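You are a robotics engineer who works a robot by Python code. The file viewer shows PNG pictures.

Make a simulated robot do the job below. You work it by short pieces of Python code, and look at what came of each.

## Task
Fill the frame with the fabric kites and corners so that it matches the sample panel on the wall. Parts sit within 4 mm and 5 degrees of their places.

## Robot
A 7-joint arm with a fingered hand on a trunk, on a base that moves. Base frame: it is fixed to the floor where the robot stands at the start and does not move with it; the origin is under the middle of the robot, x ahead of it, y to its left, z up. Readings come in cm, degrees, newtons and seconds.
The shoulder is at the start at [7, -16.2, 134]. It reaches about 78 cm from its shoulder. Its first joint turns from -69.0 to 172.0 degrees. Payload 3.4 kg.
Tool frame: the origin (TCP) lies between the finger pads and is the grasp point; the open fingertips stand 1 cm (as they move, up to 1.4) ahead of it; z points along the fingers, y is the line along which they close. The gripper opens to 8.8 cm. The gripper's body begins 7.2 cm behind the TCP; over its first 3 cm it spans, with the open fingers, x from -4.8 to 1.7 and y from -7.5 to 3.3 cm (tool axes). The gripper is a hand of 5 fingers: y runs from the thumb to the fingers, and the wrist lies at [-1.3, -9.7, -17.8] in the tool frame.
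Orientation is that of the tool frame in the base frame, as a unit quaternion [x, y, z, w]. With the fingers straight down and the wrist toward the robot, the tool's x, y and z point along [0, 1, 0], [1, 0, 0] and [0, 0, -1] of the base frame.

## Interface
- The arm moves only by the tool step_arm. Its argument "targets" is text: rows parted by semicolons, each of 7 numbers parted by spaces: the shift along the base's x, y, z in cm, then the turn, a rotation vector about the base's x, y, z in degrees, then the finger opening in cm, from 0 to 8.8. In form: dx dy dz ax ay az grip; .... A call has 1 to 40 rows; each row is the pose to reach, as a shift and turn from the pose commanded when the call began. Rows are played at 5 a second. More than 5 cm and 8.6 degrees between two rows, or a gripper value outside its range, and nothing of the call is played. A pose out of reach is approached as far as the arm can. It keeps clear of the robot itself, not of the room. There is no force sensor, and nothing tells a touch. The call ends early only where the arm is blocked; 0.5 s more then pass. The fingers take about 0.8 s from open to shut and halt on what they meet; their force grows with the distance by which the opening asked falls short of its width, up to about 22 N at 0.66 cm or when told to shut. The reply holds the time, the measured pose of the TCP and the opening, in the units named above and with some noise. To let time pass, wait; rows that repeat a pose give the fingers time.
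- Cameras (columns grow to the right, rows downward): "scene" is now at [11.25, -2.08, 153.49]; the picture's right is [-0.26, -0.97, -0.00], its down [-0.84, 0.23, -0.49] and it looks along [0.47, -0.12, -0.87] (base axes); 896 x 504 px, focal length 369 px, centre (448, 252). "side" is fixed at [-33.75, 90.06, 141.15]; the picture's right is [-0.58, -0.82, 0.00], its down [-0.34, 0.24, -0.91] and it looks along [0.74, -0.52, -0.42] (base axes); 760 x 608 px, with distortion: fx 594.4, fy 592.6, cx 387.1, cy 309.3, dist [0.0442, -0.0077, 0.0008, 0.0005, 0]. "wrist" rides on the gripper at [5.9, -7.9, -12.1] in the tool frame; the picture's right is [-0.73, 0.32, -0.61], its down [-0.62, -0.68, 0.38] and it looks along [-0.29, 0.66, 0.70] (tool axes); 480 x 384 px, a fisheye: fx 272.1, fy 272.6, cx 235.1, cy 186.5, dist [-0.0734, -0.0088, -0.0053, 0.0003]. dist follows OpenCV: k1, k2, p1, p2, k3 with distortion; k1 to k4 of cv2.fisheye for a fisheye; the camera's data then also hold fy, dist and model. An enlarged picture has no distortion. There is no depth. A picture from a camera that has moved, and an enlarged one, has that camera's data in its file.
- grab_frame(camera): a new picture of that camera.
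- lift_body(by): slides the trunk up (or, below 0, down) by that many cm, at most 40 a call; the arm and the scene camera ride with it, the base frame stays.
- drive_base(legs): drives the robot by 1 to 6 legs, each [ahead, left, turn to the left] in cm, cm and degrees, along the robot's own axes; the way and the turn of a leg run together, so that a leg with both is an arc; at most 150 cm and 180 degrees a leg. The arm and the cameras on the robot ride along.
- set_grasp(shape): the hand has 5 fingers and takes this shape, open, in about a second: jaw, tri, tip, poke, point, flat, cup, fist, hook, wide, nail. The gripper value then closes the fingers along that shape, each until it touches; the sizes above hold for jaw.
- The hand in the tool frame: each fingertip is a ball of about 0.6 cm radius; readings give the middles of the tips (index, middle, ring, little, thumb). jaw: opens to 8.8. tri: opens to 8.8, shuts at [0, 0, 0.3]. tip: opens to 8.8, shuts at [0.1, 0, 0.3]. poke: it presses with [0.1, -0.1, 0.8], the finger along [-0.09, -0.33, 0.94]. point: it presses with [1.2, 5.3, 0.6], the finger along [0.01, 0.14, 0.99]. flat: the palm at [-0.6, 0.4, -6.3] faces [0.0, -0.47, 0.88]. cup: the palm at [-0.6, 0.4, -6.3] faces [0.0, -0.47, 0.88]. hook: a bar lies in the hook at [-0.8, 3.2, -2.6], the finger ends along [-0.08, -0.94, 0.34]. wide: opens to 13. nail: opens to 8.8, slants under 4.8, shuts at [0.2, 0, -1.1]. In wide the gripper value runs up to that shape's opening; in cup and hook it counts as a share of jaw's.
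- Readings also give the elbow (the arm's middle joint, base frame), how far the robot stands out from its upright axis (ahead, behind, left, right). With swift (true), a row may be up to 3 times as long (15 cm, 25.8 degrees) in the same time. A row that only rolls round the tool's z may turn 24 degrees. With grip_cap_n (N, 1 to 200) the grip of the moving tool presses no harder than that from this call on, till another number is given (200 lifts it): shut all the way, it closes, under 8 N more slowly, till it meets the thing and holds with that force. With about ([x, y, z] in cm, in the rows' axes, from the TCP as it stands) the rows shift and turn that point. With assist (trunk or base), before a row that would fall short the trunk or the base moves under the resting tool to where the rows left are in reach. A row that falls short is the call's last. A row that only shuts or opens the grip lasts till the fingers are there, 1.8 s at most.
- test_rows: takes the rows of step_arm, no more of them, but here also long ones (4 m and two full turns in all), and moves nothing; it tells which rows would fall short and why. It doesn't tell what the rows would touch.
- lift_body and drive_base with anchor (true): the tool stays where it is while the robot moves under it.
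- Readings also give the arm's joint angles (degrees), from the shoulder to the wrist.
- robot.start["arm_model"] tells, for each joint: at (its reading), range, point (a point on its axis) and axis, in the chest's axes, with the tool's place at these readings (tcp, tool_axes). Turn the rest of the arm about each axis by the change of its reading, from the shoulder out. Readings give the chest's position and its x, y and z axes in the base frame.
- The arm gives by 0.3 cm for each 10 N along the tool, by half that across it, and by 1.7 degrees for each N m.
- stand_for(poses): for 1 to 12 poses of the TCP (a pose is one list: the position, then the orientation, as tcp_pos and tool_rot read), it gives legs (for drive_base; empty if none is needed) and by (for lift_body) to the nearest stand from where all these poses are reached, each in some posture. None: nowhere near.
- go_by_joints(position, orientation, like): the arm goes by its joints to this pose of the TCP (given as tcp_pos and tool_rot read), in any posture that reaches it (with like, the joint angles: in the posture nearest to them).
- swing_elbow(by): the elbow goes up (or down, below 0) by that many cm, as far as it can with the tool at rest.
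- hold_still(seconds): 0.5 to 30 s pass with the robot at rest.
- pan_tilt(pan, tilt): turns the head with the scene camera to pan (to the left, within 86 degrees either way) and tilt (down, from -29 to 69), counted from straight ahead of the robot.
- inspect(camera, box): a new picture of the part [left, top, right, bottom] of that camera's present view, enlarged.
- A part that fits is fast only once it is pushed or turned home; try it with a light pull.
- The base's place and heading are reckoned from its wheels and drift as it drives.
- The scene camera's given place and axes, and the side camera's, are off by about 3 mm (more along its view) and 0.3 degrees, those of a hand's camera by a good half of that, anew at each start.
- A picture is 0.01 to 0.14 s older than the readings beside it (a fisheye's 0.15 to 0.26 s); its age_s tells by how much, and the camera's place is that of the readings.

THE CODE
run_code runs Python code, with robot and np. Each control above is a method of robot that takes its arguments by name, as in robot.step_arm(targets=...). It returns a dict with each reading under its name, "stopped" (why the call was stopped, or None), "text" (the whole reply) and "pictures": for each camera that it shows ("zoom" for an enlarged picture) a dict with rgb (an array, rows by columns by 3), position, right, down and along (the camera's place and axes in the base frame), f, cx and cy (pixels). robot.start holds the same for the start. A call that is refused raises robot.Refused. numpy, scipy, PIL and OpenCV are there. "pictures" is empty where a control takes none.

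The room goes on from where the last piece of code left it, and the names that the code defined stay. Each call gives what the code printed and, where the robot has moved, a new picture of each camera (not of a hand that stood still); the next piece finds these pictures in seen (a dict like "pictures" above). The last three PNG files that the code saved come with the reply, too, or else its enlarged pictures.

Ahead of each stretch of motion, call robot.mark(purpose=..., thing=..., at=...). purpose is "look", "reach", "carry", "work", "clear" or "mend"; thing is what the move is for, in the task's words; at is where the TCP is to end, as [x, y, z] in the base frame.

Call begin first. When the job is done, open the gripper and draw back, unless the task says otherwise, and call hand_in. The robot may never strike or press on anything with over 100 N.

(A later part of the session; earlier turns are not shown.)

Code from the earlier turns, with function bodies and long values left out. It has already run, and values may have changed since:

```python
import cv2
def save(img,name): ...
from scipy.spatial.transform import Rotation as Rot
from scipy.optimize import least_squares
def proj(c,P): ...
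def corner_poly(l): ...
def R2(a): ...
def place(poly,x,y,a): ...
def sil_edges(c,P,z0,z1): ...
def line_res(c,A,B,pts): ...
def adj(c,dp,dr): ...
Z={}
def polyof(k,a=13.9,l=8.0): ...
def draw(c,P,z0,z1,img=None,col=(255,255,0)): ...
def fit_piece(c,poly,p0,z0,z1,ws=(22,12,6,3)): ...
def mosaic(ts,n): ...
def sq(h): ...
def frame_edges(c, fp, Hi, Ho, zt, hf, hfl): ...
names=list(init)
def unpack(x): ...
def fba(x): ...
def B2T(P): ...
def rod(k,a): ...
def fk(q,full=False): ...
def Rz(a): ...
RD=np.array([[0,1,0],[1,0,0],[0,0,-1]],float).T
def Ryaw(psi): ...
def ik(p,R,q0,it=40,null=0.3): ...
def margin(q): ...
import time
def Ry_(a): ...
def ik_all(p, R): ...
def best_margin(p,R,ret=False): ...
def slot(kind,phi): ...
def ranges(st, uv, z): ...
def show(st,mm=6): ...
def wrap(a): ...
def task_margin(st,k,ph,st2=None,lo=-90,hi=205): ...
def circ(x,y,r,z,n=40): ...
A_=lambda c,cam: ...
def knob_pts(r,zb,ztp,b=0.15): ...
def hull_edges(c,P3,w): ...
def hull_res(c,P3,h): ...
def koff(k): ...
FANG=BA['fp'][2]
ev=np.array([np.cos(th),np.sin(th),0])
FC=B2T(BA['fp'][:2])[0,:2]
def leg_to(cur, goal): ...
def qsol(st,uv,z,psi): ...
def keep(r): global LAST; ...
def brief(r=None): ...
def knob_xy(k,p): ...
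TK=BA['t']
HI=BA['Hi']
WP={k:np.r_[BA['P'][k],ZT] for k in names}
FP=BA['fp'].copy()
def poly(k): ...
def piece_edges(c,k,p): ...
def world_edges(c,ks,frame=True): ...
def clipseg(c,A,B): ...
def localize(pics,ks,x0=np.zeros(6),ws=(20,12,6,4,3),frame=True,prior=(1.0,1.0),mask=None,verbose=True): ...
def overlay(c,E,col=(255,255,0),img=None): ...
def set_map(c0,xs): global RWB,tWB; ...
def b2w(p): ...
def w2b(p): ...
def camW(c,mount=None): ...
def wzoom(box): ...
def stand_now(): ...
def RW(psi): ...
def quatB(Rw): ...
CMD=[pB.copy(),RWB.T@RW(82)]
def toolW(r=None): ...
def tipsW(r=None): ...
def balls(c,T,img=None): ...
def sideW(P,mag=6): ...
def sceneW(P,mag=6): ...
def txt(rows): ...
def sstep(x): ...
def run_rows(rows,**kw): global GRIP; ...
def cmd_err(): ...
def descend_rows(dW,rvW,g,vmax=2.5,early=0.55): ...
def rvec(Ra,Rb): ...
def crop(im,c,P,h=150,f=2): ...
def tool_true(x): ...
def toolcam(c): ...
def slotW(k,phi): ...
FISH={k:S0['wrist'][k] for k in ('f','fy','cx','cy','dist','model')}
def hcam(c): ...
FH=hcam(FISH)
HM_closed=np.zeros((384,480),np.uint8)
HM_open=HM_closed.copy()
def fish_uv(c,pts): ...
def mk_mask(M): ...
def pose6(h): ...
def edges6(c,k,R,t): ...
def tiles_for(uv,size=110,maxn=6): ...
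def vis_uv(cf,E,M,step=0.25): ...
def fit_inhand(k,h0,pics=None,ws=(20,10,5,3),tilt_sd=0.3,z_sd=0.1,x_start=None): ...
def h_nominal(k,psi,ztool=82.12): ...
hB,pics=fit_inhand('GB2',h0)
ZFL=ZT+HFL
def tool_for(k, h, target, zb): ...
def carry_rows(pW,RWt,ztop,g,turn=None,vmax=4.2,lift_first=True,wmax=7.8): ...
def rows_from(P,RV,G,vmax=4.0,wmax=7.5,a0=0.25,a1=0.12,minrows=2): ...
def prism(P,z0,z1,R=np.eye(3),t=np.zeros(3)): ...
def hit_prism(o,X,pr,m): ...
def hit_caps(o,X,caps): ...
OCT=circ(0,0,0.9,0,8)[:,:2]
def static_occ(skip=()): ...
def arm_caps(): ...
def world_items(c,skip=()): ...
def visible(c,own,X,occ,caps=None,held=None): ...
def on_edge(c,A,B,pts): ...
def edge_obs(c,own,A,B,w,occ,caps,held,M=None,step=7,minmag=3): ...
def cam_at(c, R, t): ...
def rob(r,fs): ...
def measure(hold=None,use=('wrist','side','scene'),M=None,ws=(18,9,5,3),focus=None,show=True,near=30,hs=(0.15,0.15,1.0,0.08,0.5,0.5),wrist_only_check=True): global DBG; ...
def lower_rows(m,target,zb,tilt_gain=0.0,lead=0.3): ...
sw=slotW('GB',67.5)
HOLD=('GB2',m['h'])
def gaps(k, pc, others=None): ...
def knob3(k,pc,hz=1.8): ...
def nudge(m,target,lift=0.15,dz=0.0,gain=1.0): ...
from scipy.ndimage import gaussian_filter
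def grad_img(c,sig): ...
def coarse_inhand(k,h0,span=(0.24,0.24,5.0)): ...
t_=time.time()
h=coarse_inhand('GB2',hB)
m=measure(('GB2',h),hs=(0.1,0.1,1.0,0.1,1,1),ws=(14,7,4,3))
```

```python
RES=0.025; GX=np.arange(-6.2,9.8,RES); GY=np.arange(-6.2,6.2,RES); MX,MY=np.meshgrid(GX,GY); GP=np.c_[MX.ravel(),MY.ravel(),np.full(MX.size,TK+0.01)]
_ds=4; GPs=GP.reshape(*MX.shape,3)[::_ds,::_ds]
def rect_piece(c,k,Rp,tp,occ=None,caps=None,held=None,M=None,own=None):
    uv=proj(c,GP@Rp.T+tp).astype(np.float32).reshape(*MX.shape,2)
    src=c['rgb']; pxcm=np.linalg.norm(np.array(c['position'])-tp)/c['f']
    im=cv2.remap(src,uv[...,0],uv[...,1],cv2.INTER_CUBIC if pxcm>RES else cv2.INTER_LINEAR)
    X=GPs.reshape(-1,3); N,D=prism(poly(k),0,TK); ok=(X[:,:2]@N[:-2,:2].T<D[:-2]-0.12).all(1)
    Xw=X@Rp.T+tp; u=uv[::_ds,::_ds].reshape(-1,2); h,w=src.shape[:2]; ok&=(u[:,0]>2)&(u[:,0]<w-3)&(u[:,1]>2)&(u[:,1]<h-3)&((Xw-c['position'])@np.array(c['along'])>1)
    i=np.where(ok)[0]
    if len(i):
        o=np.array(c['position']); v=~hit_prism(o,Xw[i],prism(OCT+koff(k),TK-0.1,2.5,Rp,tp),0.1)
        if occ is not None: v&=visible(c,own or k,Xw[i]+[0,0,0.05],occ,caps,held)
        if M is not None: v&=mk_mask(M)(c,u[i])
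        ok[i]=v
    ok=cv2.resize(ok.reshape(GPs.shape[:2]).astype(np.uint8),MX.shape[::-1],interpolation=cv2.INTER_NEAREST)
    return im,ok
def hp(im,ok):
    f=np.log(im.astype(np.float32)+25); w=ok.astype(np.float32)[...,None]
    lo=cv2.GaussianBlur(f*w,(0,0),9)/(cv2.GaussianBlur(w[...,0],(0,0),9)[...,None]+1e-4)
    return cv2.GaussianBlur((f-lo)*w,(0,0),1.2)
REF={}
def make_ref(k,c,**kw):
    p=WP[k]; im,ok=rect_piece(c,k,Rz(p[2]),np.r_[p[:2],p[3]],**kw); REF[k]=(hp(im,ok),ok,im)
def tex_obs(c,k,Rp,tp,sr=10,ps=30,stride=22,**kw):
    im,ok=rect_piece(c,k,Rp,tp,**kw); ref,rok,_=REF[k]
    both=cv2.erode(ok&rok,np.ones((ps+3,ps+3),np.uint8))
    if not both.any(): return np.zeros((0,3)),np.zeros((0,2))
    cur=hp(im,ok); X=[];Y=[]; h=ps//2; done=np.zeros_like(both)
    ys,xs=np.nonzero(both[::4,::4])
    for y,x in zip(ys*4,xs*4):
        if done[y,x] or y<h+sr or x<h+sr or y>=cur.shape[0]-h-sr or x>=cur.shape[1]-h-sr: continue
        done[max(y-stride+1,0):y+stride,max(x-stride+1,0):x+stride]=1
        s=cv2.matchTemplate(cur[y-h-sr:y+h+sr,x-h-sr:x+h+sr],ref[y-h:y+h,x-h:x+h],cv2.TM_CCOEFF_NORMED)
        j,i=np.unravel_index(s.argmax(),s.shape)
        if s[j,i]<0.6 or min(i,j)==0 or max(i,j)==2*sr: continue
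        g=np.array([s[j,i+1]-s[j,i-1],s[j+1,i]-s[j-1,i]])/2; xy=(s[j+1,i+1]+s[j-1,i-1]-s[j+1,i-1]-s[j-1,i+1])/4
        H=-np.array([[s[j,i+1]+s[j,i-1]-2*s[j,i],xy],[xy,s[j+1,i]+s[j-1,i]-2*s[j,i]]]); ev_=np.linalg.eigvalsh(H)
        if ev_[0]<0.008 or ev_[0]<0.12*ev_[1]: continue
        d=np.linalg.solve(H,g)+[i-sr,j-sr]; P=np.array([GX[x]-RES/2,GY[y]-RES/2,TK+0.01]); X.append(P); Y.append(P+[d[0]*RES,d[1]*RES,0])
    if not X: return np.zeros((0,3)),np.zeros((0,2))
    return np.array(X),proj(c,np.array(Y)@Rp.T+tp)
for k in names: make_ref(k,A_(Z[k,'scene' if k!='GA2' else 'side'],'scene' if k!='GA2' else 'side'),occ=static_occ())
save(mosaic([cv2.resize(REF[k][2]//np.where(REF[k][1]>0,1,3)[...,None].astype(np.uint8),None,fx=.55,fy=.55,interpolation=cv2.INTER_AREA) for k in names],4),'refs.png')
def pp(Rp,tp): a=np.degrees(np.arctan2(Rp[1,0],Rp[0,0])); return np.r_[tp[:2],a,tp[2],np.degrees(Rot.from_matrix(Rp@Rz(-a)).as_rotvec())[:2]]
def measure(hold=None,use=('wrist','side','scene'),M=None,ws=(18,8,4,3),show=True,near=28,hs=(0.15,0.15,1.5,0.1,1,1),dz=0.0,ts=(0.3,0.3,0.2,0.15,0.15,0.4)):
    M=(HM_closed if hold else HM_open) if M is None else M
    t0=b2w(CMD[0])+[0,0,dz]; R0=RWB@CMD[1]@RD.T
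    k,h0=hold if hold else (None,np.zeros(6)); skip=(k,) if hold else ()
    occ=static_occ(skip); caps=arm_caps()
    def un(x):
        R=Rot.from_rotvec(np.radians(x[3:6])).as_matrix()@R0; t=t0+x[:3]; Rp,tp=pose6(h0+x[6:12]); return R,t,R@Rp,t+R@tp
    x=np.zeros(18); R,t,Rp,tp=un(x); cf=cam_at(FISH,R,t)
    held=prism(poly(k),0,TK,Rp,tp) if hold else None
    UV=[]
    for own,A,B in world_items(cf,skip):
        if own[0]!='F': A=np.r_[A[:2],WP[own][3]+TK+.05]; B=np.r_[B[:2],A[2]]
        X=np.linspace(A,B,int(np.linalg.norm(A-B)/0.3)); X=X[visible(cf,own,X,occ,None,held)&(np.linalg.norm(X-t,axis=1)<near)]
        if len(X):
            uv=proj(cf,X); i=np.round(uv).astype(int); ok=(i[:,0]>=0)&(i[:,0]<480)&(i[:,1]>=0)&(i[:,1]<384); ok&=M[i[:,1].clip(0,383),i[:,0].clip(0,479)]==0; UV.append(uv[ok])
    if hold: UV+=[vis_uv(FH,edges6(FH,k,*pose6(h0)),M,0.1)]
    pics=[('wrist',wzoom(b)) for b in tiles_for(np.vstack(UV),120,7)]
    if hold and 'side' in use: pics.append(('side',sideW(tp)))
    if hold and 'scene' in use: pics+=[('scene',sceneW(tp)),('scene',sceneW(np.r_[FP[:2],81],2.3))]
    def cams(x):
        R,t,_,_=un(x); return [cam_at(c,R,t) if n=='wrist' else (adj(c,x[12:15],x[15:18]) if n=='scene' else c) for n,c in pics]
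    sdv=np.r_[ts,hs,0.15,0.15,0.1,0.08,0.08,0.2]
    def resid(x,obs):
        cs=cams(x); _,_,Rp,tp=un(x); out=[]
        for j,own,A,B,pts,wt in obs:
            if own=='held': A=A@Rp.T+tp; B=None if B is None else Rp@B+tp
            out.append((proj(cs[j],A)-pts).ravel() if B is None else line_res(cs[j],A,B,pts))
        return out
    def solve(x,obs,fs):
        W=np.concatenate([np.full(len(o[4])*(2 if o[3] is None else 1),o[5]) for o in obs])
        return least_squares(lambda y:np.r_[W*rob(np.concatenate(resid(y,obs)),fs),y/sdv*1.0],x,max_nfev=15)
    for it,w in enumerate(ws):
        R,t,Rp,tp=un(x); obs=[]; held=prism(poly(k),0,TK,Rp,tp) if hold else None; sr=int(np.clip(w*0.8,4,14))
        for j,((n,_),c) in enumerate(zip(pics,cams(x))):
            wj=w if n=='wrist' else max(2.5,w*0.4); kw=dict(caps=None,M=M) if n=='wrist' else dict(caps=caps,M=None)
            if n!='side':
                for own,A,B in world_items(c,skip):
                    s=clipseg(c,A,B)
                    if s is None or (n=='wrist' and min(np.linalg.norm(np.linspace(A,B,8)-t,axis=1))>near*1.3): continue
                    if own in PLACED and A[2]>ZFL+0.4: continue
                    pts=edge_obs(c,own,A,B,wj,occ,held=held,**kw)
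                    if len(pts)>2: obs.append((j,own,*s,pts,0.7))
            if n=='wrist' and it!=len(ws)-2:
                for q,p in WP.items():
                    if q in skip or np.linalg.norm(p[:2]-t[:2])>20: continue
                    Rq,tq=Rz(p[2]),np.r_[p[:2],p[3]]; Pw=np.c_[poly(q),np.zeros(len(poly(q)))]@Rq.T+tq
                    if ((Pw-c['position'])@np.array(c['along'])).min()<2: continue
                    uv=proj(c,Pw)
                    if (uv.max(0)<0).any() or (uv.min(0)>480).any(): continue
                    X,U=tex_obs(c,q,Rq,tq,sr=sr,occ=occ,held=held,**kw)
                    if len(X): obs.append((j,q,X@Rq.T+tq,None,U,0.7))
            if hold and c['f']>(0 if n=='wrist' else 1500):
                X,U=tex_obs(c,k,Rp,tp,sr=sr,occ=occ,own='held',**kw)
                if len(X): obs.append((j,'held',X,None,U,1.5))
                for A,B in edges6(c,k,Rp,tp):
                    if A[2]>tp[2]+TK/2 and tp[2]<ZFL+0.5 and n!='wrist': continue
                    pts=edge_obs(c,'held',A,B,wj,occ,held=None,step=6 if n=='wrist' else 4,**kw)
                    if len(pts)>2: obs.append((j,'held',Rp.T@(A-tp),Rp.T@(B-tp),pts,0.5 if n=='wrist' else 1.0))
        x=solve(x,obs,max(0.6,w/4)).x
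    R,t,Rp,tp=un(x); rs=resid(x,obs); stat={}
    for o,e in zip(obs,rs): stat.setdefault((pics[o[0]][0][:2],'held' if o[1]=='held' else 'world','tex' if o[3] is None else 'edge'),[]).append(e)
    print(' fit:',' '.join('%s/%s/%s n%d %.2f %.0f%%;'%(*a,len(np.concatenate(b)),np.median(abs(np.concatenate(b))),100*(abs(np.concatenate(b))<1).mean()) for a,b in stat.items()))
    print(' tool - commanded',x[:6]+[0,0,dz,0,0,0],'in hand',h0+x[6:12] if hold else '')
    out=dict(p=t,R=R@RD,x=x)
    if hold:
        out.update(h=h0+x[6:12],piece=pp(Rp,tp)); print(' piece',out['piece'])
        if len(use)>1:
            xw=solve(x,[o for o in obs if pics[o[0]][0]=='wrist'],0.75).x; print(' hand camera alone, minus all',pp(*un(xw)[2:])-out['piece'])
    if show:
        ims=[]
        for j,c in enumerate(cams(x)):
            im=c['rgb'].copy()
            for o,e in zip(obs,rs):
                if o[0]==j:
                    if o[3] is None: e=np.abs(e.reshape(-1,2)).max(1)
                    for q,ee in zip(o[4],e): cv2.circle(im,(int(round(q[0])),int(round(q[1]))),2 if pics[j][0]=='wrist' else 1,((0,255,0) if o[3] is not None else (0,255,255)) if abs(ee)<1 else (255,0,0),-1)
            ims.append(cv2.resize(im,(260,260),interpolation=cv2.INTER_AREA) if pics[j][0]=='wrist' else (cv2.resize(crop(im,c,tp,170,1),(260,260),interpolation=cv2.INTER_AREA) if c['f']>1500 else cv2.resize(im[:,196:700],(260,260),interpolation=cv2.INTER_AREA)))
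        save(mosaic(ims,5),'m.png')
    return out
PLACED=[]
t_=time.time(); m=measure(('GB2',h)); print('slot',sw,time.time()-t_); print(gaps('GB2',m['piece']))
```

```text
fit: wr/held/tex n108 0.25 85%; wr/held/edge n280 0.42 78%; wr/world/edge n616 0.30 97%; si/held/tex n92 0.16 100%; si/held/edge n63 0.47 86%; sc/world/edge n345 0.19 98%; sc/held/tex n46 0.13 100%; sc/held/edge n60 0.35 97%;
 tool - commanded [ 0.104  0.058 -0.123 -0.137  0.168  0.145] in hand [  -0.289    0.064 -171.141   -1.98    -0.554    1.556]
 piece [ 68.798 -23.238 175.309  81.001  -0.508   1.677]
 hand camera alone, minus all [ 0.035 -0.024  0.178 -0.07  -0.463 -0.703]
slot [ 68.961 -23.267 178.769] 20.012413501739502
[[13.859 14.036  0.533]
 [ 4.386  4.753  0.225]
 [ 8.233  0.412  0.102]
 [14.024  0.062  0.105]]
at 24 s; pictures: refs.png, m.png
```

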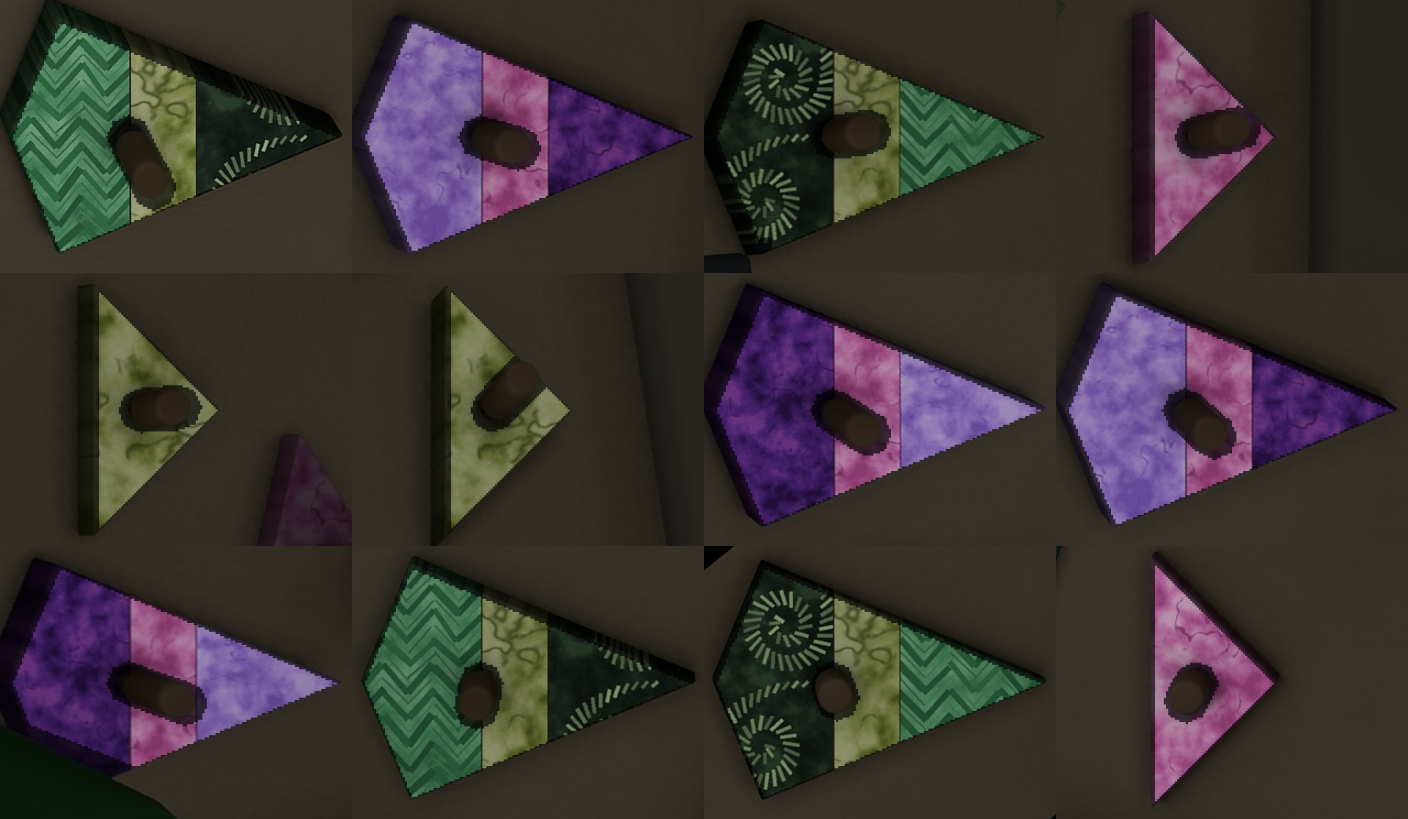

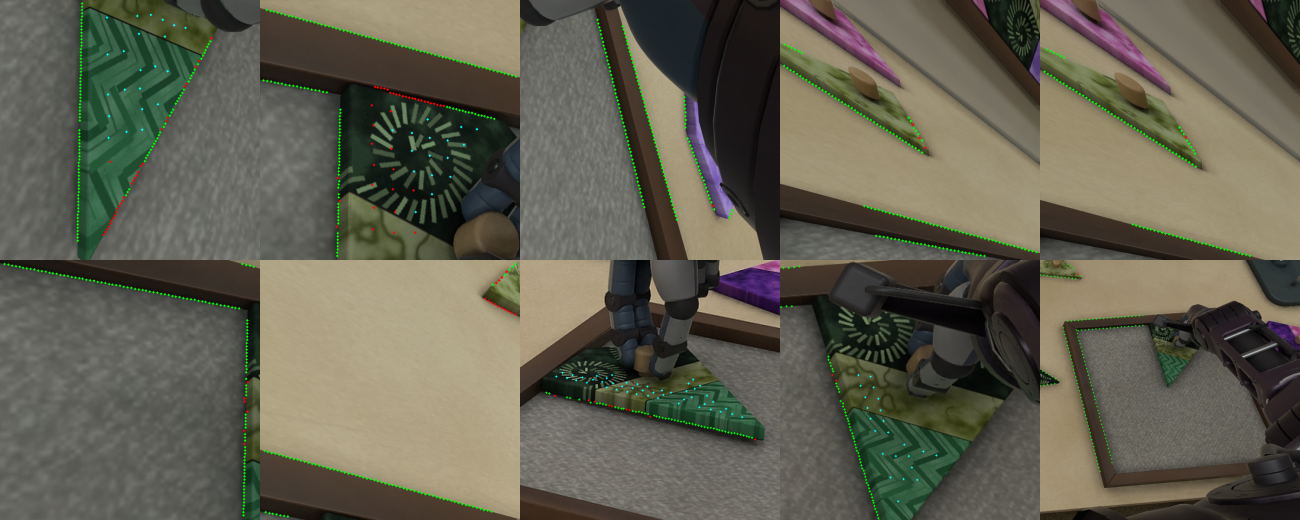

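```python
def corr(m,target,zb,tilt_gain=1.0):
    pc=m['piece']; rv=np.r_[-tilt_gain*pc[4:6],wrap(target[2]-pc[2])]
    Rr=Rot.from_rotvec(np.radians(rv)).as_matrix(); c0=np.r_[pc[:2],pc[3]]
    d=RWB.T@(np.r_[target[:2],zb]+Rr@(m['p']-c0)-m['p']); rv=RWB.T@rv; print(' shift',d,'turn',rv); return d,rv
tg=sw+np.r_[0.125*ev[:2],0]
d,rv=corr(m,tg,ZFL+0.15,0.8)
rows=np.array([[*(d*[0.1,0.1,0]),*(rv*0.5),0],[*(d*[0.5,0.5,0.4]),*rv,0],[*d,*rv,0],[*d,*rv,0]])
run_rows(rows); brief()
h=coarse_inhand('GB2',m['h']); m=measure(('GB2',h)); print('target',tg); print(gaps('GB2',m['piece']))
```

```text
shift [ 0.241  0.021 -0.112] turn [ 0.426 -1.335  3.46 ]
t 25.1 | tcp_pos [69.45, -22.75, 83.19] | tool_rot [0.764, 0.645, 0.008, 0.006] | grip_width 0.65 | fingertips [[0.74, 1.0, 0.48], [-0.77, 0.79, 0.31], [-2.13, -0.39, -5.46], [-3.05, -0.5, -5.89], [0.1, -1.11, 0.37]] | joint angles [14.2, 52.0, -29.4, 47.8, 36.1, -25.5, 45.4] | elbow [37.18, -23.83, 115.24] | robot x, y, heading [3.99, 2.01, 32.5] | chest position [4.11, 1.56, 134.19] | stands out [45.5, 26.1, 26.1, 60.9] | 
 fit: wr/world/edge n538 0.14 98%; wr/held/tex n186 0.10 100%; wr/held/edge n333 0.34 69%; si/held/tex n118 0.08 100%; si/held/edge n58 0.84 66%; sc/world/edge n342 0.15 99%; sc/held/tex n36 0.08 100%; sc/held/edge n62 0.18 95%;
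 tool - commanded [ 0.038  0.105 -0.028 -0.162  0.17  -0.256] in hand [  -0.249    0.03  -170.791   -2.039   -0.84     0.235]
 piece [ 69.046 -23.214 178.728  80.922  -0.694  -0.92 ]
 hand camera alone, minus all [-0.013  0.004 -0.007  0.01   0.014  0.006]
target [ 69.078 -23.222 178.769]
[[14.291 14.028  0.034]
 [ 4.383  4.133  0.309]
 [ 8.482  0.028  0.282]
 [14.282  0.023  0.183]]
at 25 s; pictures: scene, wrist, side, m.png
```

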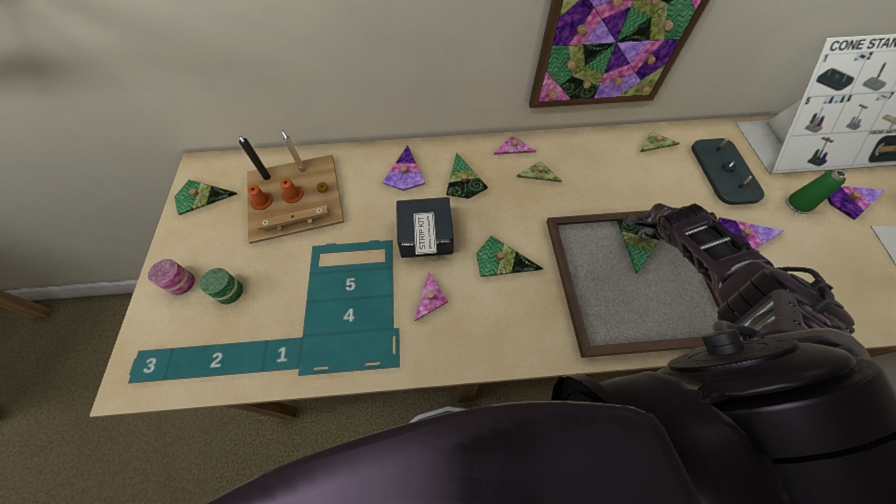

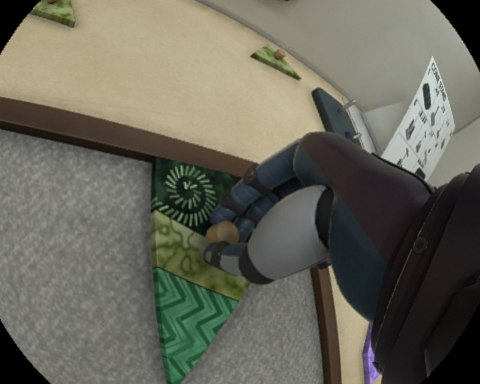

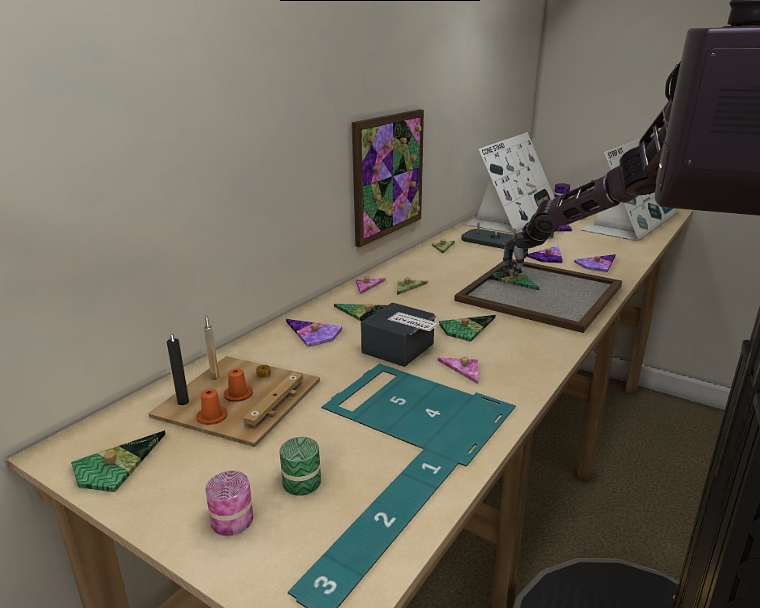

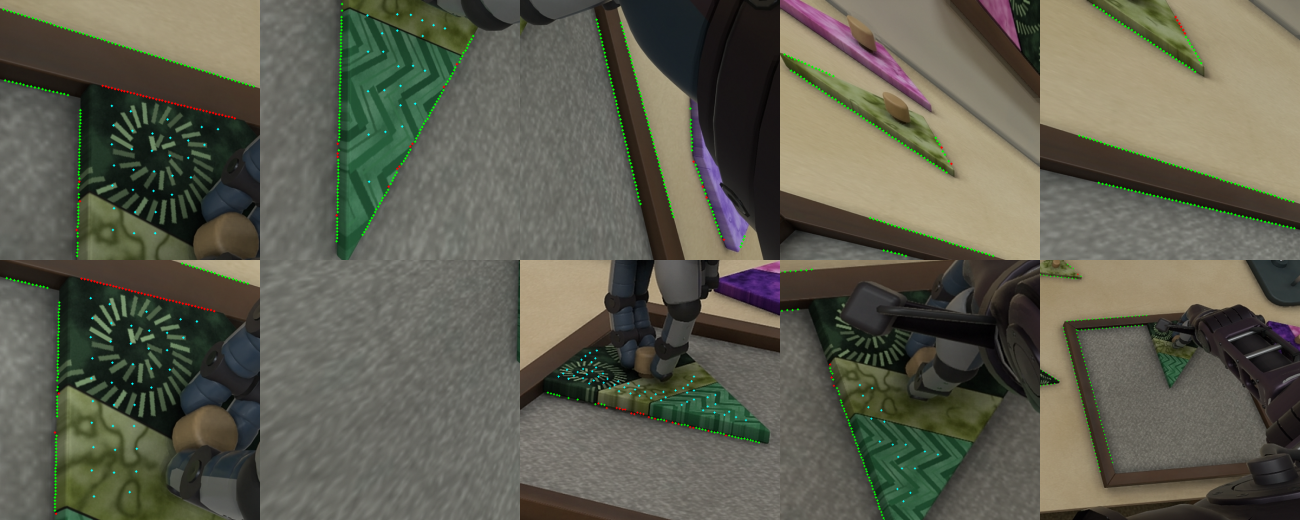

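```python
d=RWB.T@(-0.13*ev+np.array([0,0,-0.15])); rv=RWB.T@np.array([0.35,0.5,0])
rows=np.array([[*(d*[0.6,0.6,0.3]),*(rv*0.6),0],[*d,*rv,0],[*d,*rv,0]])
run_rows(rows); brief()
m=measure(('GB2',m['h'])); print('slot',sw); print(gaps('GB2',m['piece']))
```

```text
t 25.9 | tcp_pos [69.36, -22.78, 82.9] | tool_rot [0.761, 0.648, 0.011, 0.002] | grip_width 0.65 | fingertips [[0.8, 0.97, 0.35], [-0.77, 0.79, 0.31], [-2.13, -0.39, -5.46], [-3.05, -0.5, -5.89], [0.1, -1.11, 0.37]] | joint angles [14.6, 52.2, -30.1, 47.1, 38.7, -24.5, 43.4] | elbow [37.14, -23.55, 115.52] | robot x, y, heading [3.99, 2.01, 32.5] | chest position [4.15, 1.55, 134.19] | stands out [45.5, 26.1, 26.1, 61.0] | 
 fit: wr/held/tex n108 0.09 100%; wr/held/edge n273 0.34 78%; wr/world/edge n532 0.13 98%; si/held/tex n110 0.12 100%; si/held/edge n73 0.30 100%; sc/world/edge n347 0.15 99%; sc/held/tex n42 0.06 100%; sc/held/edge n63 0.16 95%;
 tool - commanded [ 0.181  0.113 -0.015  0.069 -0.168  0.215] in hand [  -0.273    0.02  -170.841   -2.028   -1.232    0.715]
 piece [ 69.036 -23.24  179.141  80.796  -0.408  -0.221]
 hand camera alone, minus all [-0.003 -0.002 -0.005  0.009  0.132  0.113]
slot [ 68.961 -23.267 178.769]
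[[14.209 14.073  0.025]
 [ 4.37   4.106  0.114]
 [ 8.499  0.03   0.085]
 [14.3    0.068  0.038]]
at 26 s; pictures: scene, wrist, side, m.png
```

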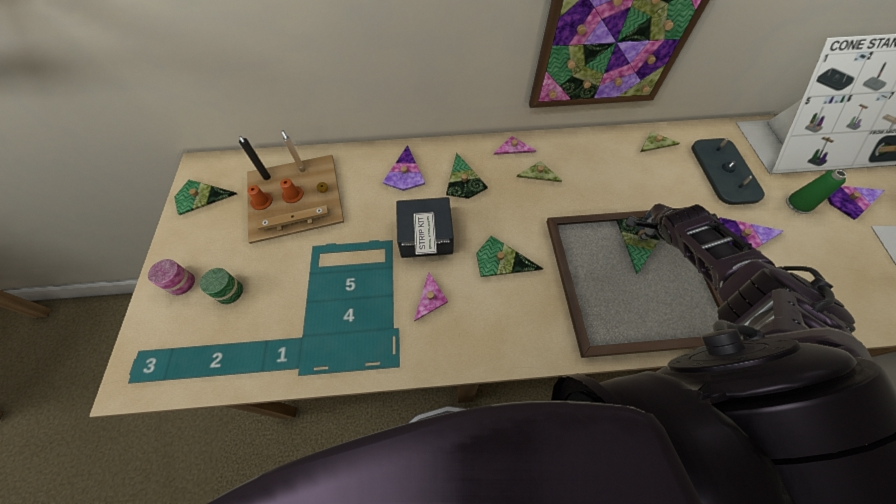

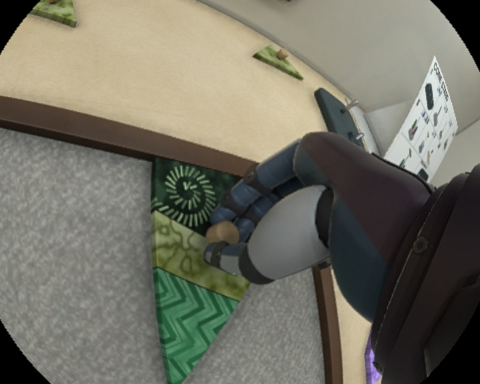

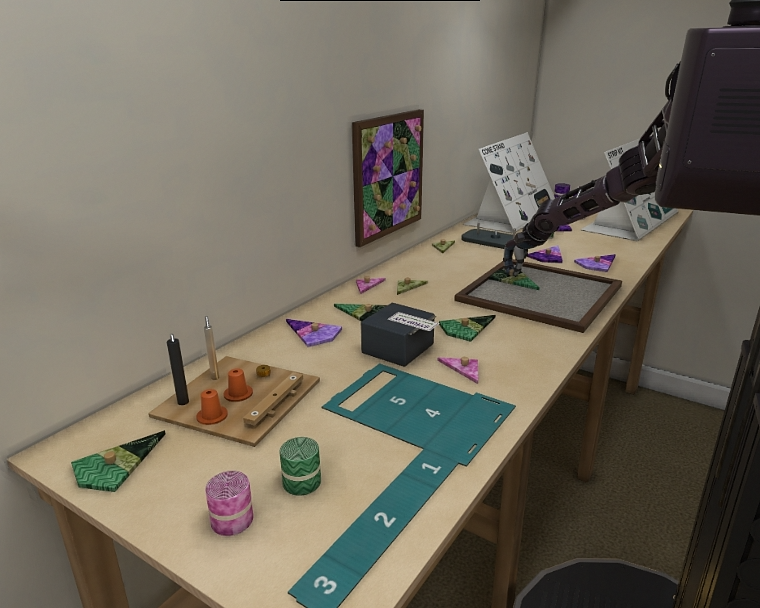

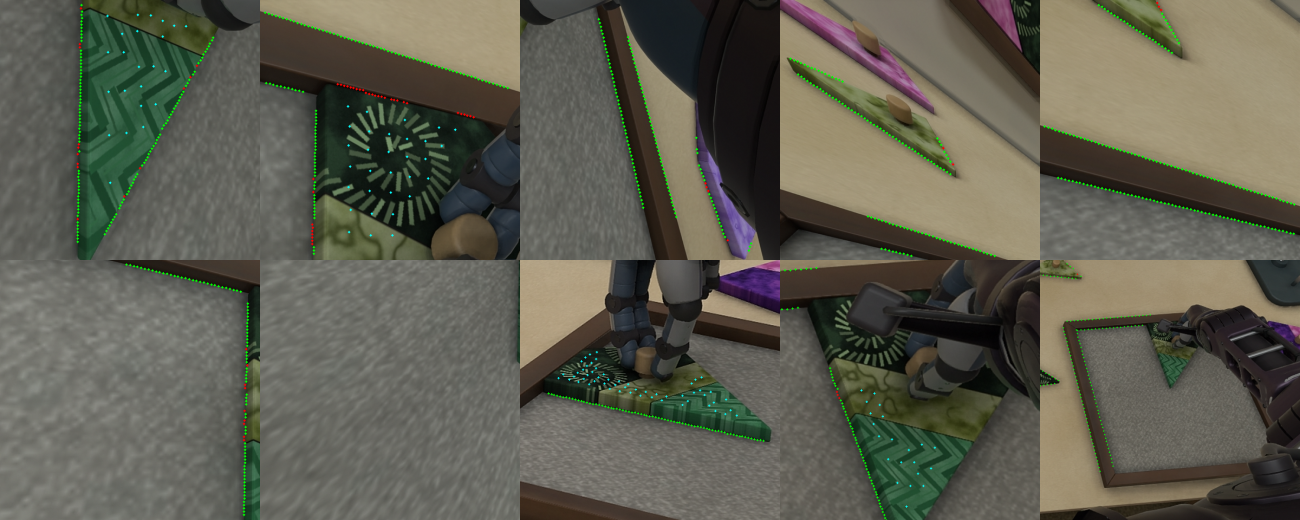

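```python
def piece_static(k,p0,z,free=False,cams=('scene','side'),show=False):
    # pose of a lying piece from the head and side cameras, by its fabric pattern
    p=np.r_[p0[:3],z,0,0]; occ=static_occ((k,)); caps=arm_caps(); P3=np.r_[p[:2],z+1]; pics=[]
    if 'scene' in cams:
        cf=sceneW(np.r_[FP[:2],81],2.3); cz=sceneW(P3); xs=loc_scene([cf],skip=(k,)); pics.append(adj(cz,xs[:3],xs[3:]))
    if 'side' in cams: pics.append(sideW(P3))
    sd_=np.array([1,1,5,0.5,5,5]) if free else np.array([1,1,5,1e-3,1e-2,1e-2]); p0=p.copy()
    for sr in (14,8,4):
        obs=[(c,*tex_obs(c,k,*pose6(p),sr=sr,occ=occ,caps=caps)) for c in pics]; obs=[o for o in obs if len(o[1])]
        if not obs: print(k,'not seen'); return None
        def f(q): R,t=pose6(q); return np.concatenate([(proj(c,X@R.T+t)-U).ravel() for c,X,U in obs])
        p=least_squares(lambda q:np.r_[rob(f(q),max(sr/5,.5)),(q-p0)/sd_*.3],p).x
    print(k,p,'n',[len(o[1]) for o in obs],'med',np.median(abs(f(p))).round(2)); return p
def loc_scene(pics,skip=(),ws=(5,3),x0=None):
    x=np.zeros(6) if x0 is None else x0.copy(); xi=x.copy(); occ=static_occ(skip); caps=arm_caps(); sd_=np.array([.2,.2,.1,.08,.08,.3]) if x0 is None else np.array([2,2,.15,.1,.1,3])
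    for w in ws:
        obs=[]
        for j,c0 in enumerate(pics):
            c=adj(c0,x[:3],x[3:])
            for own,A,B in world_items(c,skip):
                if own in PLACED and A[2]>ZFL+0.4: continue
                pts=edge_obs(c,own,A,B,w,occ,caps,None)
                if len(pts)>2: obs.append((j,*clipseg(c,A,B),pts))
        def f(y): cs=[adj(c,y[:3],y[3:]) for c in pics]; return np.concatenate([line_res(cs[j],A,B,pts) for j,A,B,pts in obs])
        x=least_squares(lambda y:np.r_[rob(f(y),max(.6,w/3)),(y-xi)/sd_],x,max_nfev=20).x
    if x0 is not None: e=abs(f(x)); print('head camera',x,'n',len(e),'med',np.median(e).round(2),'inl',(e<1).mean().round(2))
    return x
def poly_gap(P,Q):
    def sep(P,Q):
        e=np.roll(P,-1,0)-P; n=np.c_[e[:,1],-e[:,0]]; n/=np.linalg.norm(n,axis=1,keepdims=True)
        return ((Q@n.T).min(0)-(n*P).sum(1)).max()
    return max(sep(P,Q),sep(Q,P))
def all_gaps(k,p,others=None):
    P=place(poly(k),*p[:3]); T=B2T(P)[:,:2]-FC; g={}
    for nm,v in (('right',HI-T[:,0].max()),('far',HI-T[:,1].max()),('left',HI+T[:,0].min()),('near',HI+T[:,1].min())):
        if v<1.0: g[nm]=round(float(v),3)
    for q in (PLACED if others is None else others):
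        if q!=k:
            v=poly_gap(P,place(poly(q),*WP[q][:3]))
            if v<0.8: g[q]=round(float(v),3)
    return g
def off_slot(p,s): return np.r_[B2T(np.array(p[:2])-s[:2])[0,:2],wrap(p[2]-s[2])]
robot.mark(purpose='clear',thing='green kite with the black end',at=[float(x) for x in CMD[0]+[0,0,4]])
run_rows(np.array([[0,0,0,0,0,0,2.8]])); brief()
p=piece_static('GB2',m['piece'],ZFL+0.02,free=True); print(off_slot(p,sw),all_gaps('GB2',p))
```

```text
t 27.5 | tcp_pos [69.35, -22.78, 82.9] | tool_rot [0.761, 0.648, 0.011, 0.002] | grip_width 2.64 | fingertips [[0.7, 2.03, 0.41], [-0.65, 1.96, 0.29], [-2.1, -0.58, -4.69], [-3.16, -0.56, -5.19], [0.01, -2.08, 0.29]] | joint angles [14.5, 52.2, -30.1, 47.1, 38.7, -24.6, 43.4] | elbow [37.14, -23.55, 115.52] | robot x, y, heading [3.99, 2.01, 32.5] | chest position [4.15, 1.56, 134.19] | stands out [46.1, 26.1, 26.1, 61.0] | 
GB2 [ 69.004 -23.189 179.866  80.778  -0.031  -0.114] n [13, 50] med 0.13
[-0.057  0.068  1.097] {'far': 0.015}
at 27 s; pictures: scene, wrist, side, 265_zoom.png, 267_zoom.png, 268_zoom.png
```

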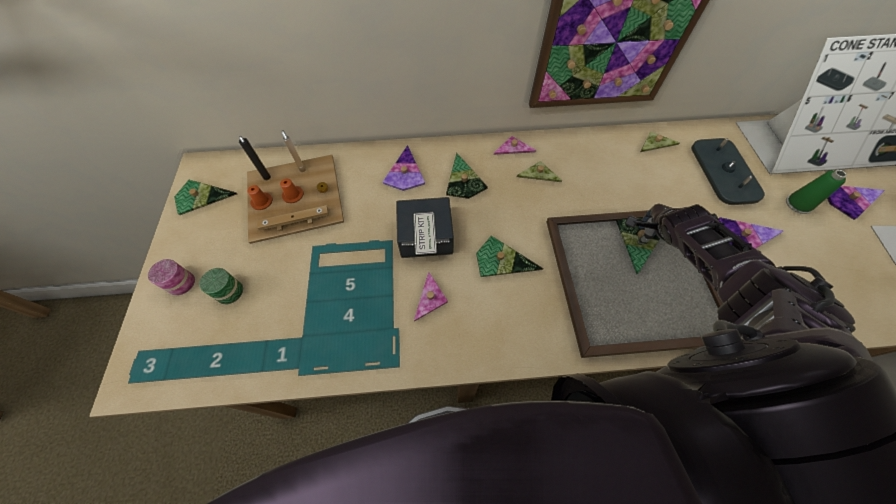

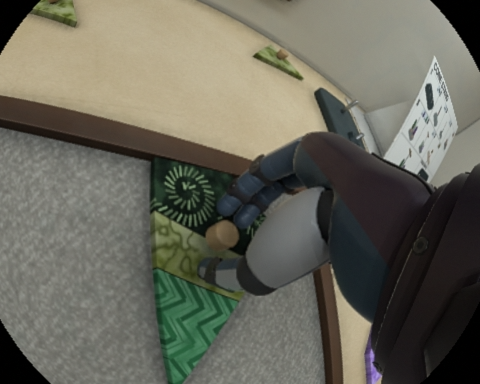

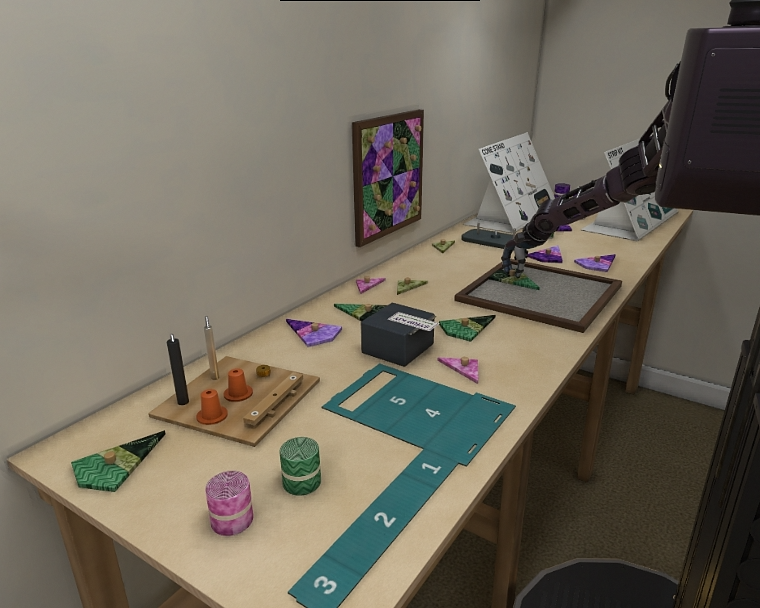

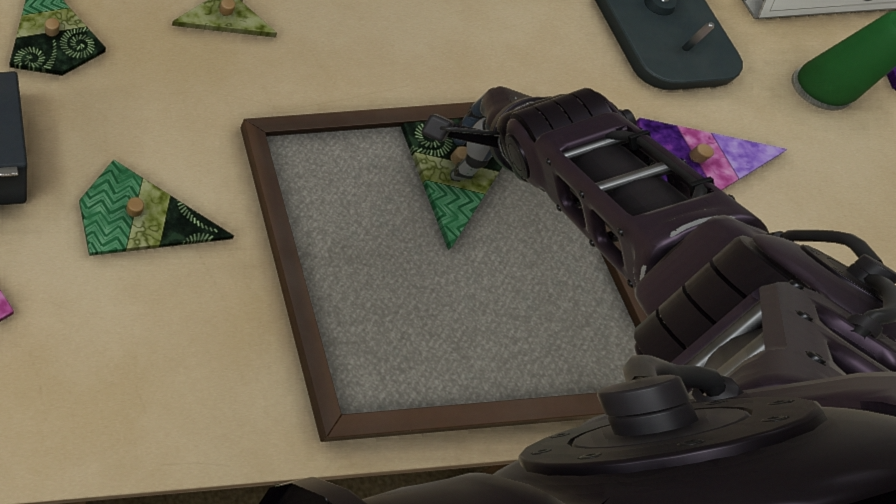

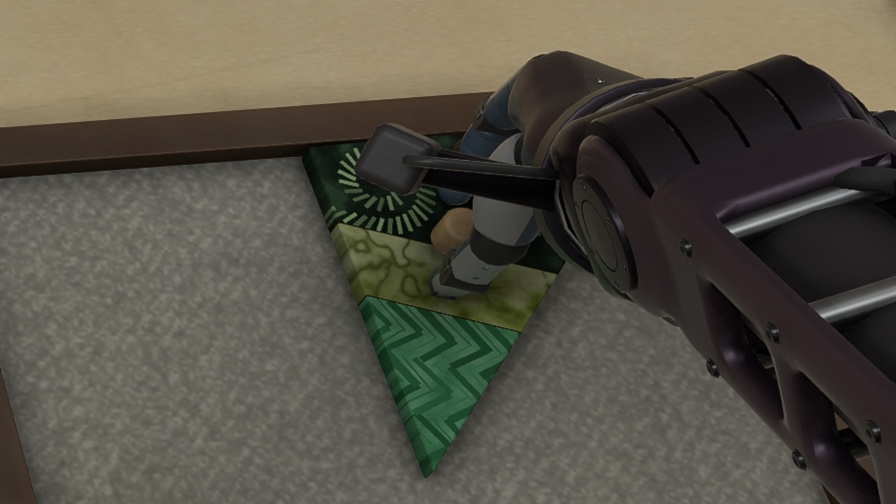

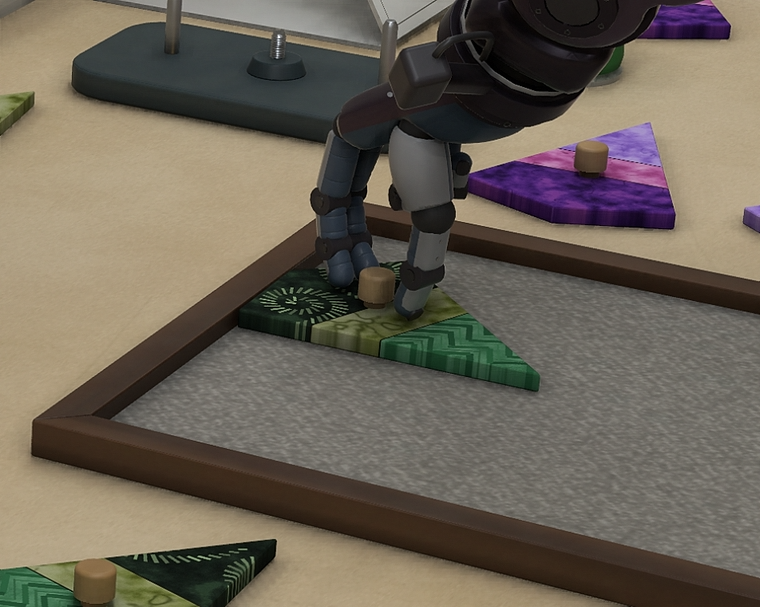

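```python
ZP=ZFL+0.03    # underside of a placed piece in my model
def placed(k,p):
    WP[k]=np.r_[p[:3],ZP]
    if k not in PLACED: PLACED.append(k)
placed('GB2',p)
ZG=2.1   # TCP over the underside at the grasp
def hover_pose(k,psi,up=3.6):
    kb=knob_xy(k,WP[k]); return np.r_[kb,WP[k][3]+ZG+up]-RW(psi)@[0,0.03,0],RW(psi)
def settle(rows): return np.vstack([rows,rows[-1:]])
def go(rows,check=True,**kw):
    if check:
        t=robot.test_rows(targets=txt(rows))['text']
        if not t.startswith('every row'): print('NOT MOVED:',t); return None
    r=run_rows(rows,**kw); print('t',r['t'],'tcp',r['tcp_pos'],'grip',r['grip_width'],'q',r['joint angles'],'err',*cmd_err()); return r
PSI=85
pH,RH=hover_pose('GA1',PSI)
robot.mark(purpose='reach',thing='green kite with the black tip',at=[float(x) for x in w2b(pH-[0,0,3.6])])
rows=carry_rows(pH,RH,87.0,3.2); print(len(rows),rows[:5].round(1))
if go(rows):
    p=piece_static('GB2',WP['GB2'],ZP); print(off_slot(p,sw),all_gaps('GB2',p)); placed('GB2',p)
    m=measure(None,use=('wrist',))
```

```text
22 [[ 0.   0.   0.7  0.   0.   0.   2.8]
 [ 0.   0.   2.5  0.   0.   0.   2.8]
 [-0.4  0.8  4.2 -0.  -0.   3.   2.8]
 [-1.2  2.5  4.2 -0.1 -0.1 10.   2.8]
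 [-2.2  4.5  4.2 -0.1 -0.1 17.8  2.9]]
t 32.9 tcp [55.27, 6.66, 85.7] grip 2.74 q [33.9, 45.4, -56.4, 65.6, 100.7, -52.6, -81.1] err [0.139 0.058 0.028] [ 0.13  -0.096  0.034]
GB2 [ 69.028 -23.214 179.732  80.764  -0.001  -0.003] n [85] med 0.05
[-0.026  0.081  0.963] {'far': 0.006}
 fit: wr/world/edge n484 0.31 77%; wr/world/tex n360 0.19 100%;
 tool - commanded [ 0.124  0.028 -0.102  0.118 -0.078 -0.014] in hand
at 33 s; pictures: scene, wrist, side, m.png
```

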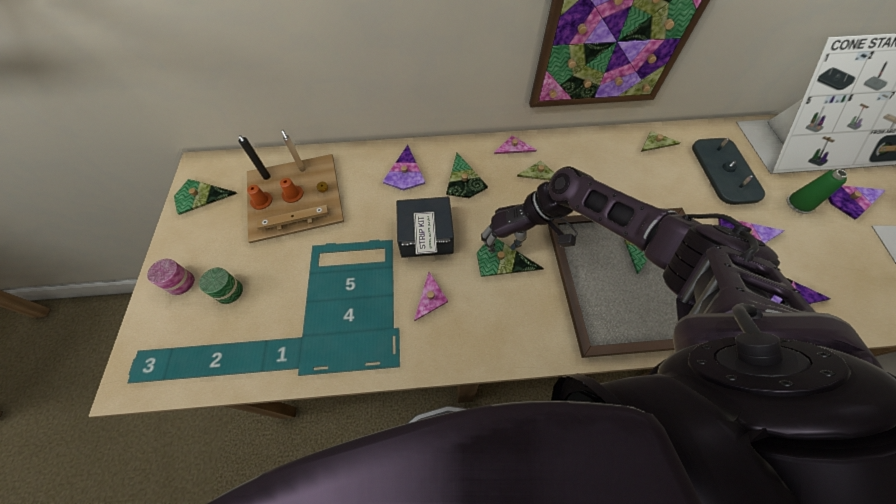

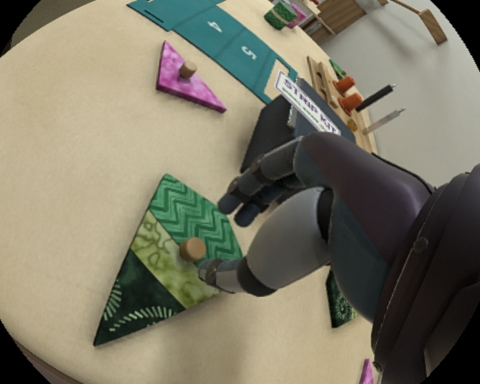

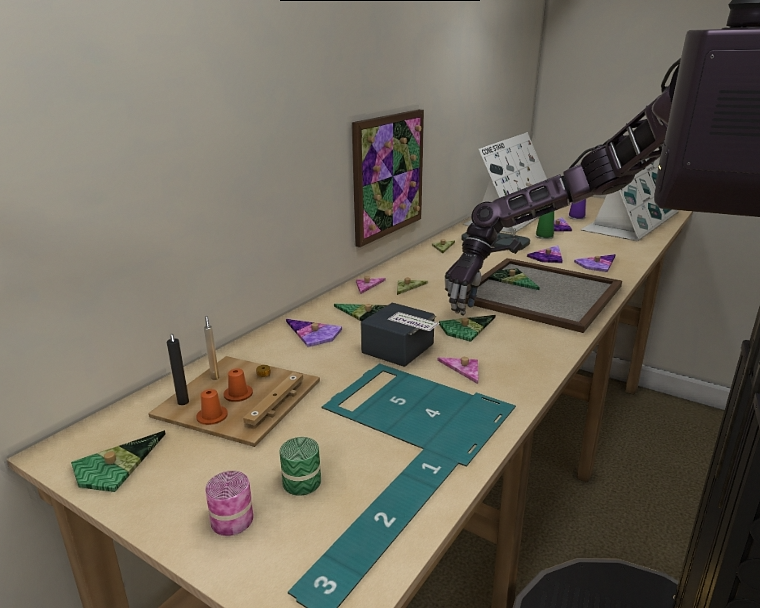

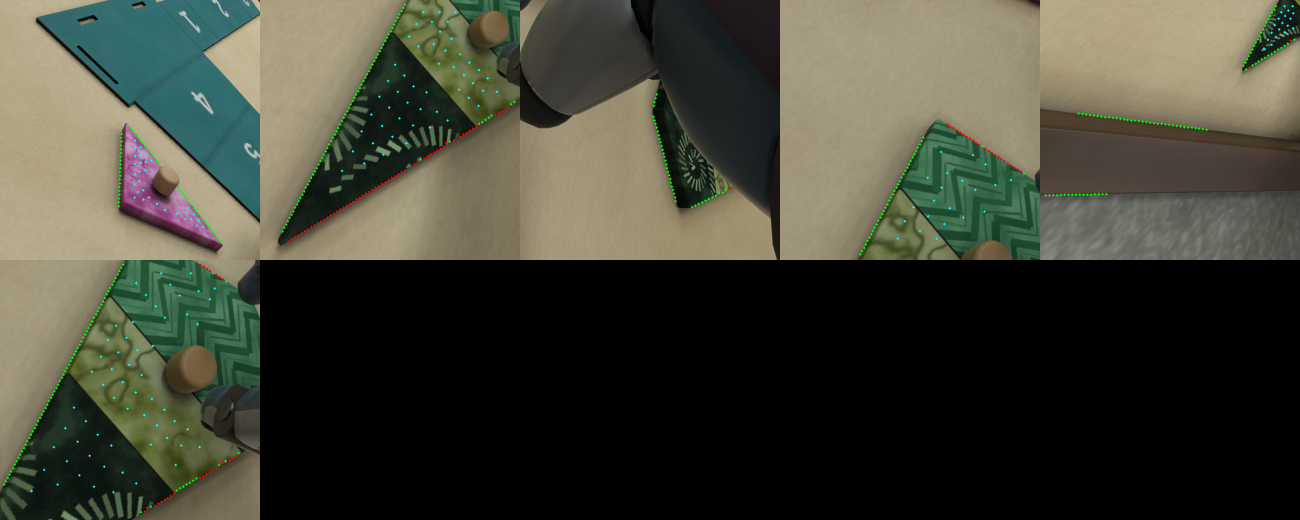

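```python
TOFF=np.array([0.11,0.04,-0.11]); ZG=2.04
def grasp(k,m,psi,cap=10):
    global HOLD
    goal,Rg=hover_pose(k,psi,0); d=RWB.T@(goal-m['p']); rv=RWB.T@rvec(Rg,m['R']); print(' shift',d,'turn',rv)
    fr=[(0.5,0.12,3.2),(1,0.36,3.2),(1,0.62,3.1),(1,0.83,3.0),(1,0.96,2.8),(1,1,2.6),(1,1,0)]
    rows=np.array([[a*d[0],a*d[1],b*d[2],*(a*rv),g] for a,b,g in fr])
    r=go(rows,check=False,grip_cap_n=cap); print(r['fingertips'])
    a=wrap(WP[k][2]-(FANG+90+psi)); h=np.r_[-R2(a)@koff(k)+[0.05,0.03],a,-ZG,0,0]
    h=coarse_inhand(k,h); mm=measure((k,h),use=('wrist',),hs=(0.15,0.15,1.5,0.1,0.5,0.5)); HOLD=(k,mm['h']); print(' nominal angle',a); return mm
m=grasp('GA1',m,PSI)
```

```text
shift [-0.123 -0.03  -3.558] turn [-0.119  0.076  0.014]
t 35.5 tcp [55.07, 6.6, 82.12] grip 0.6 q [32.6, 40.3, -55.1, 56.0, 101.9, -52.3, -88.7] err [0.063 0.028 0.007] [ 0.249 -0.172 -0.093]
[[0.81, 0.86, 0.47], [-0.67, 1.14, 0.33], [-2.13, -0.67, -4.89], [-3.13, -0.71, -5.4], [-0.01, -1.12, 0.33]]
 fit: wr/held/tex n212 0.13 98%; wr/held/edge n372 0.22 71%; wr/world/edge n131 0.21 76%;
 tool - commanded [-0.037  0.024  0.064 -0.107 -0.188 -0.116] in hand [ -0.323  -0.02  165.28   -2.097   0.186   0.335]
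 piece [ 55.246   5.911 -88.553  80.082  -0.599  -0.024]
 nominal angle 164.82253366833578
at 36 s; pictures: scene, wrist, side, m.png
```

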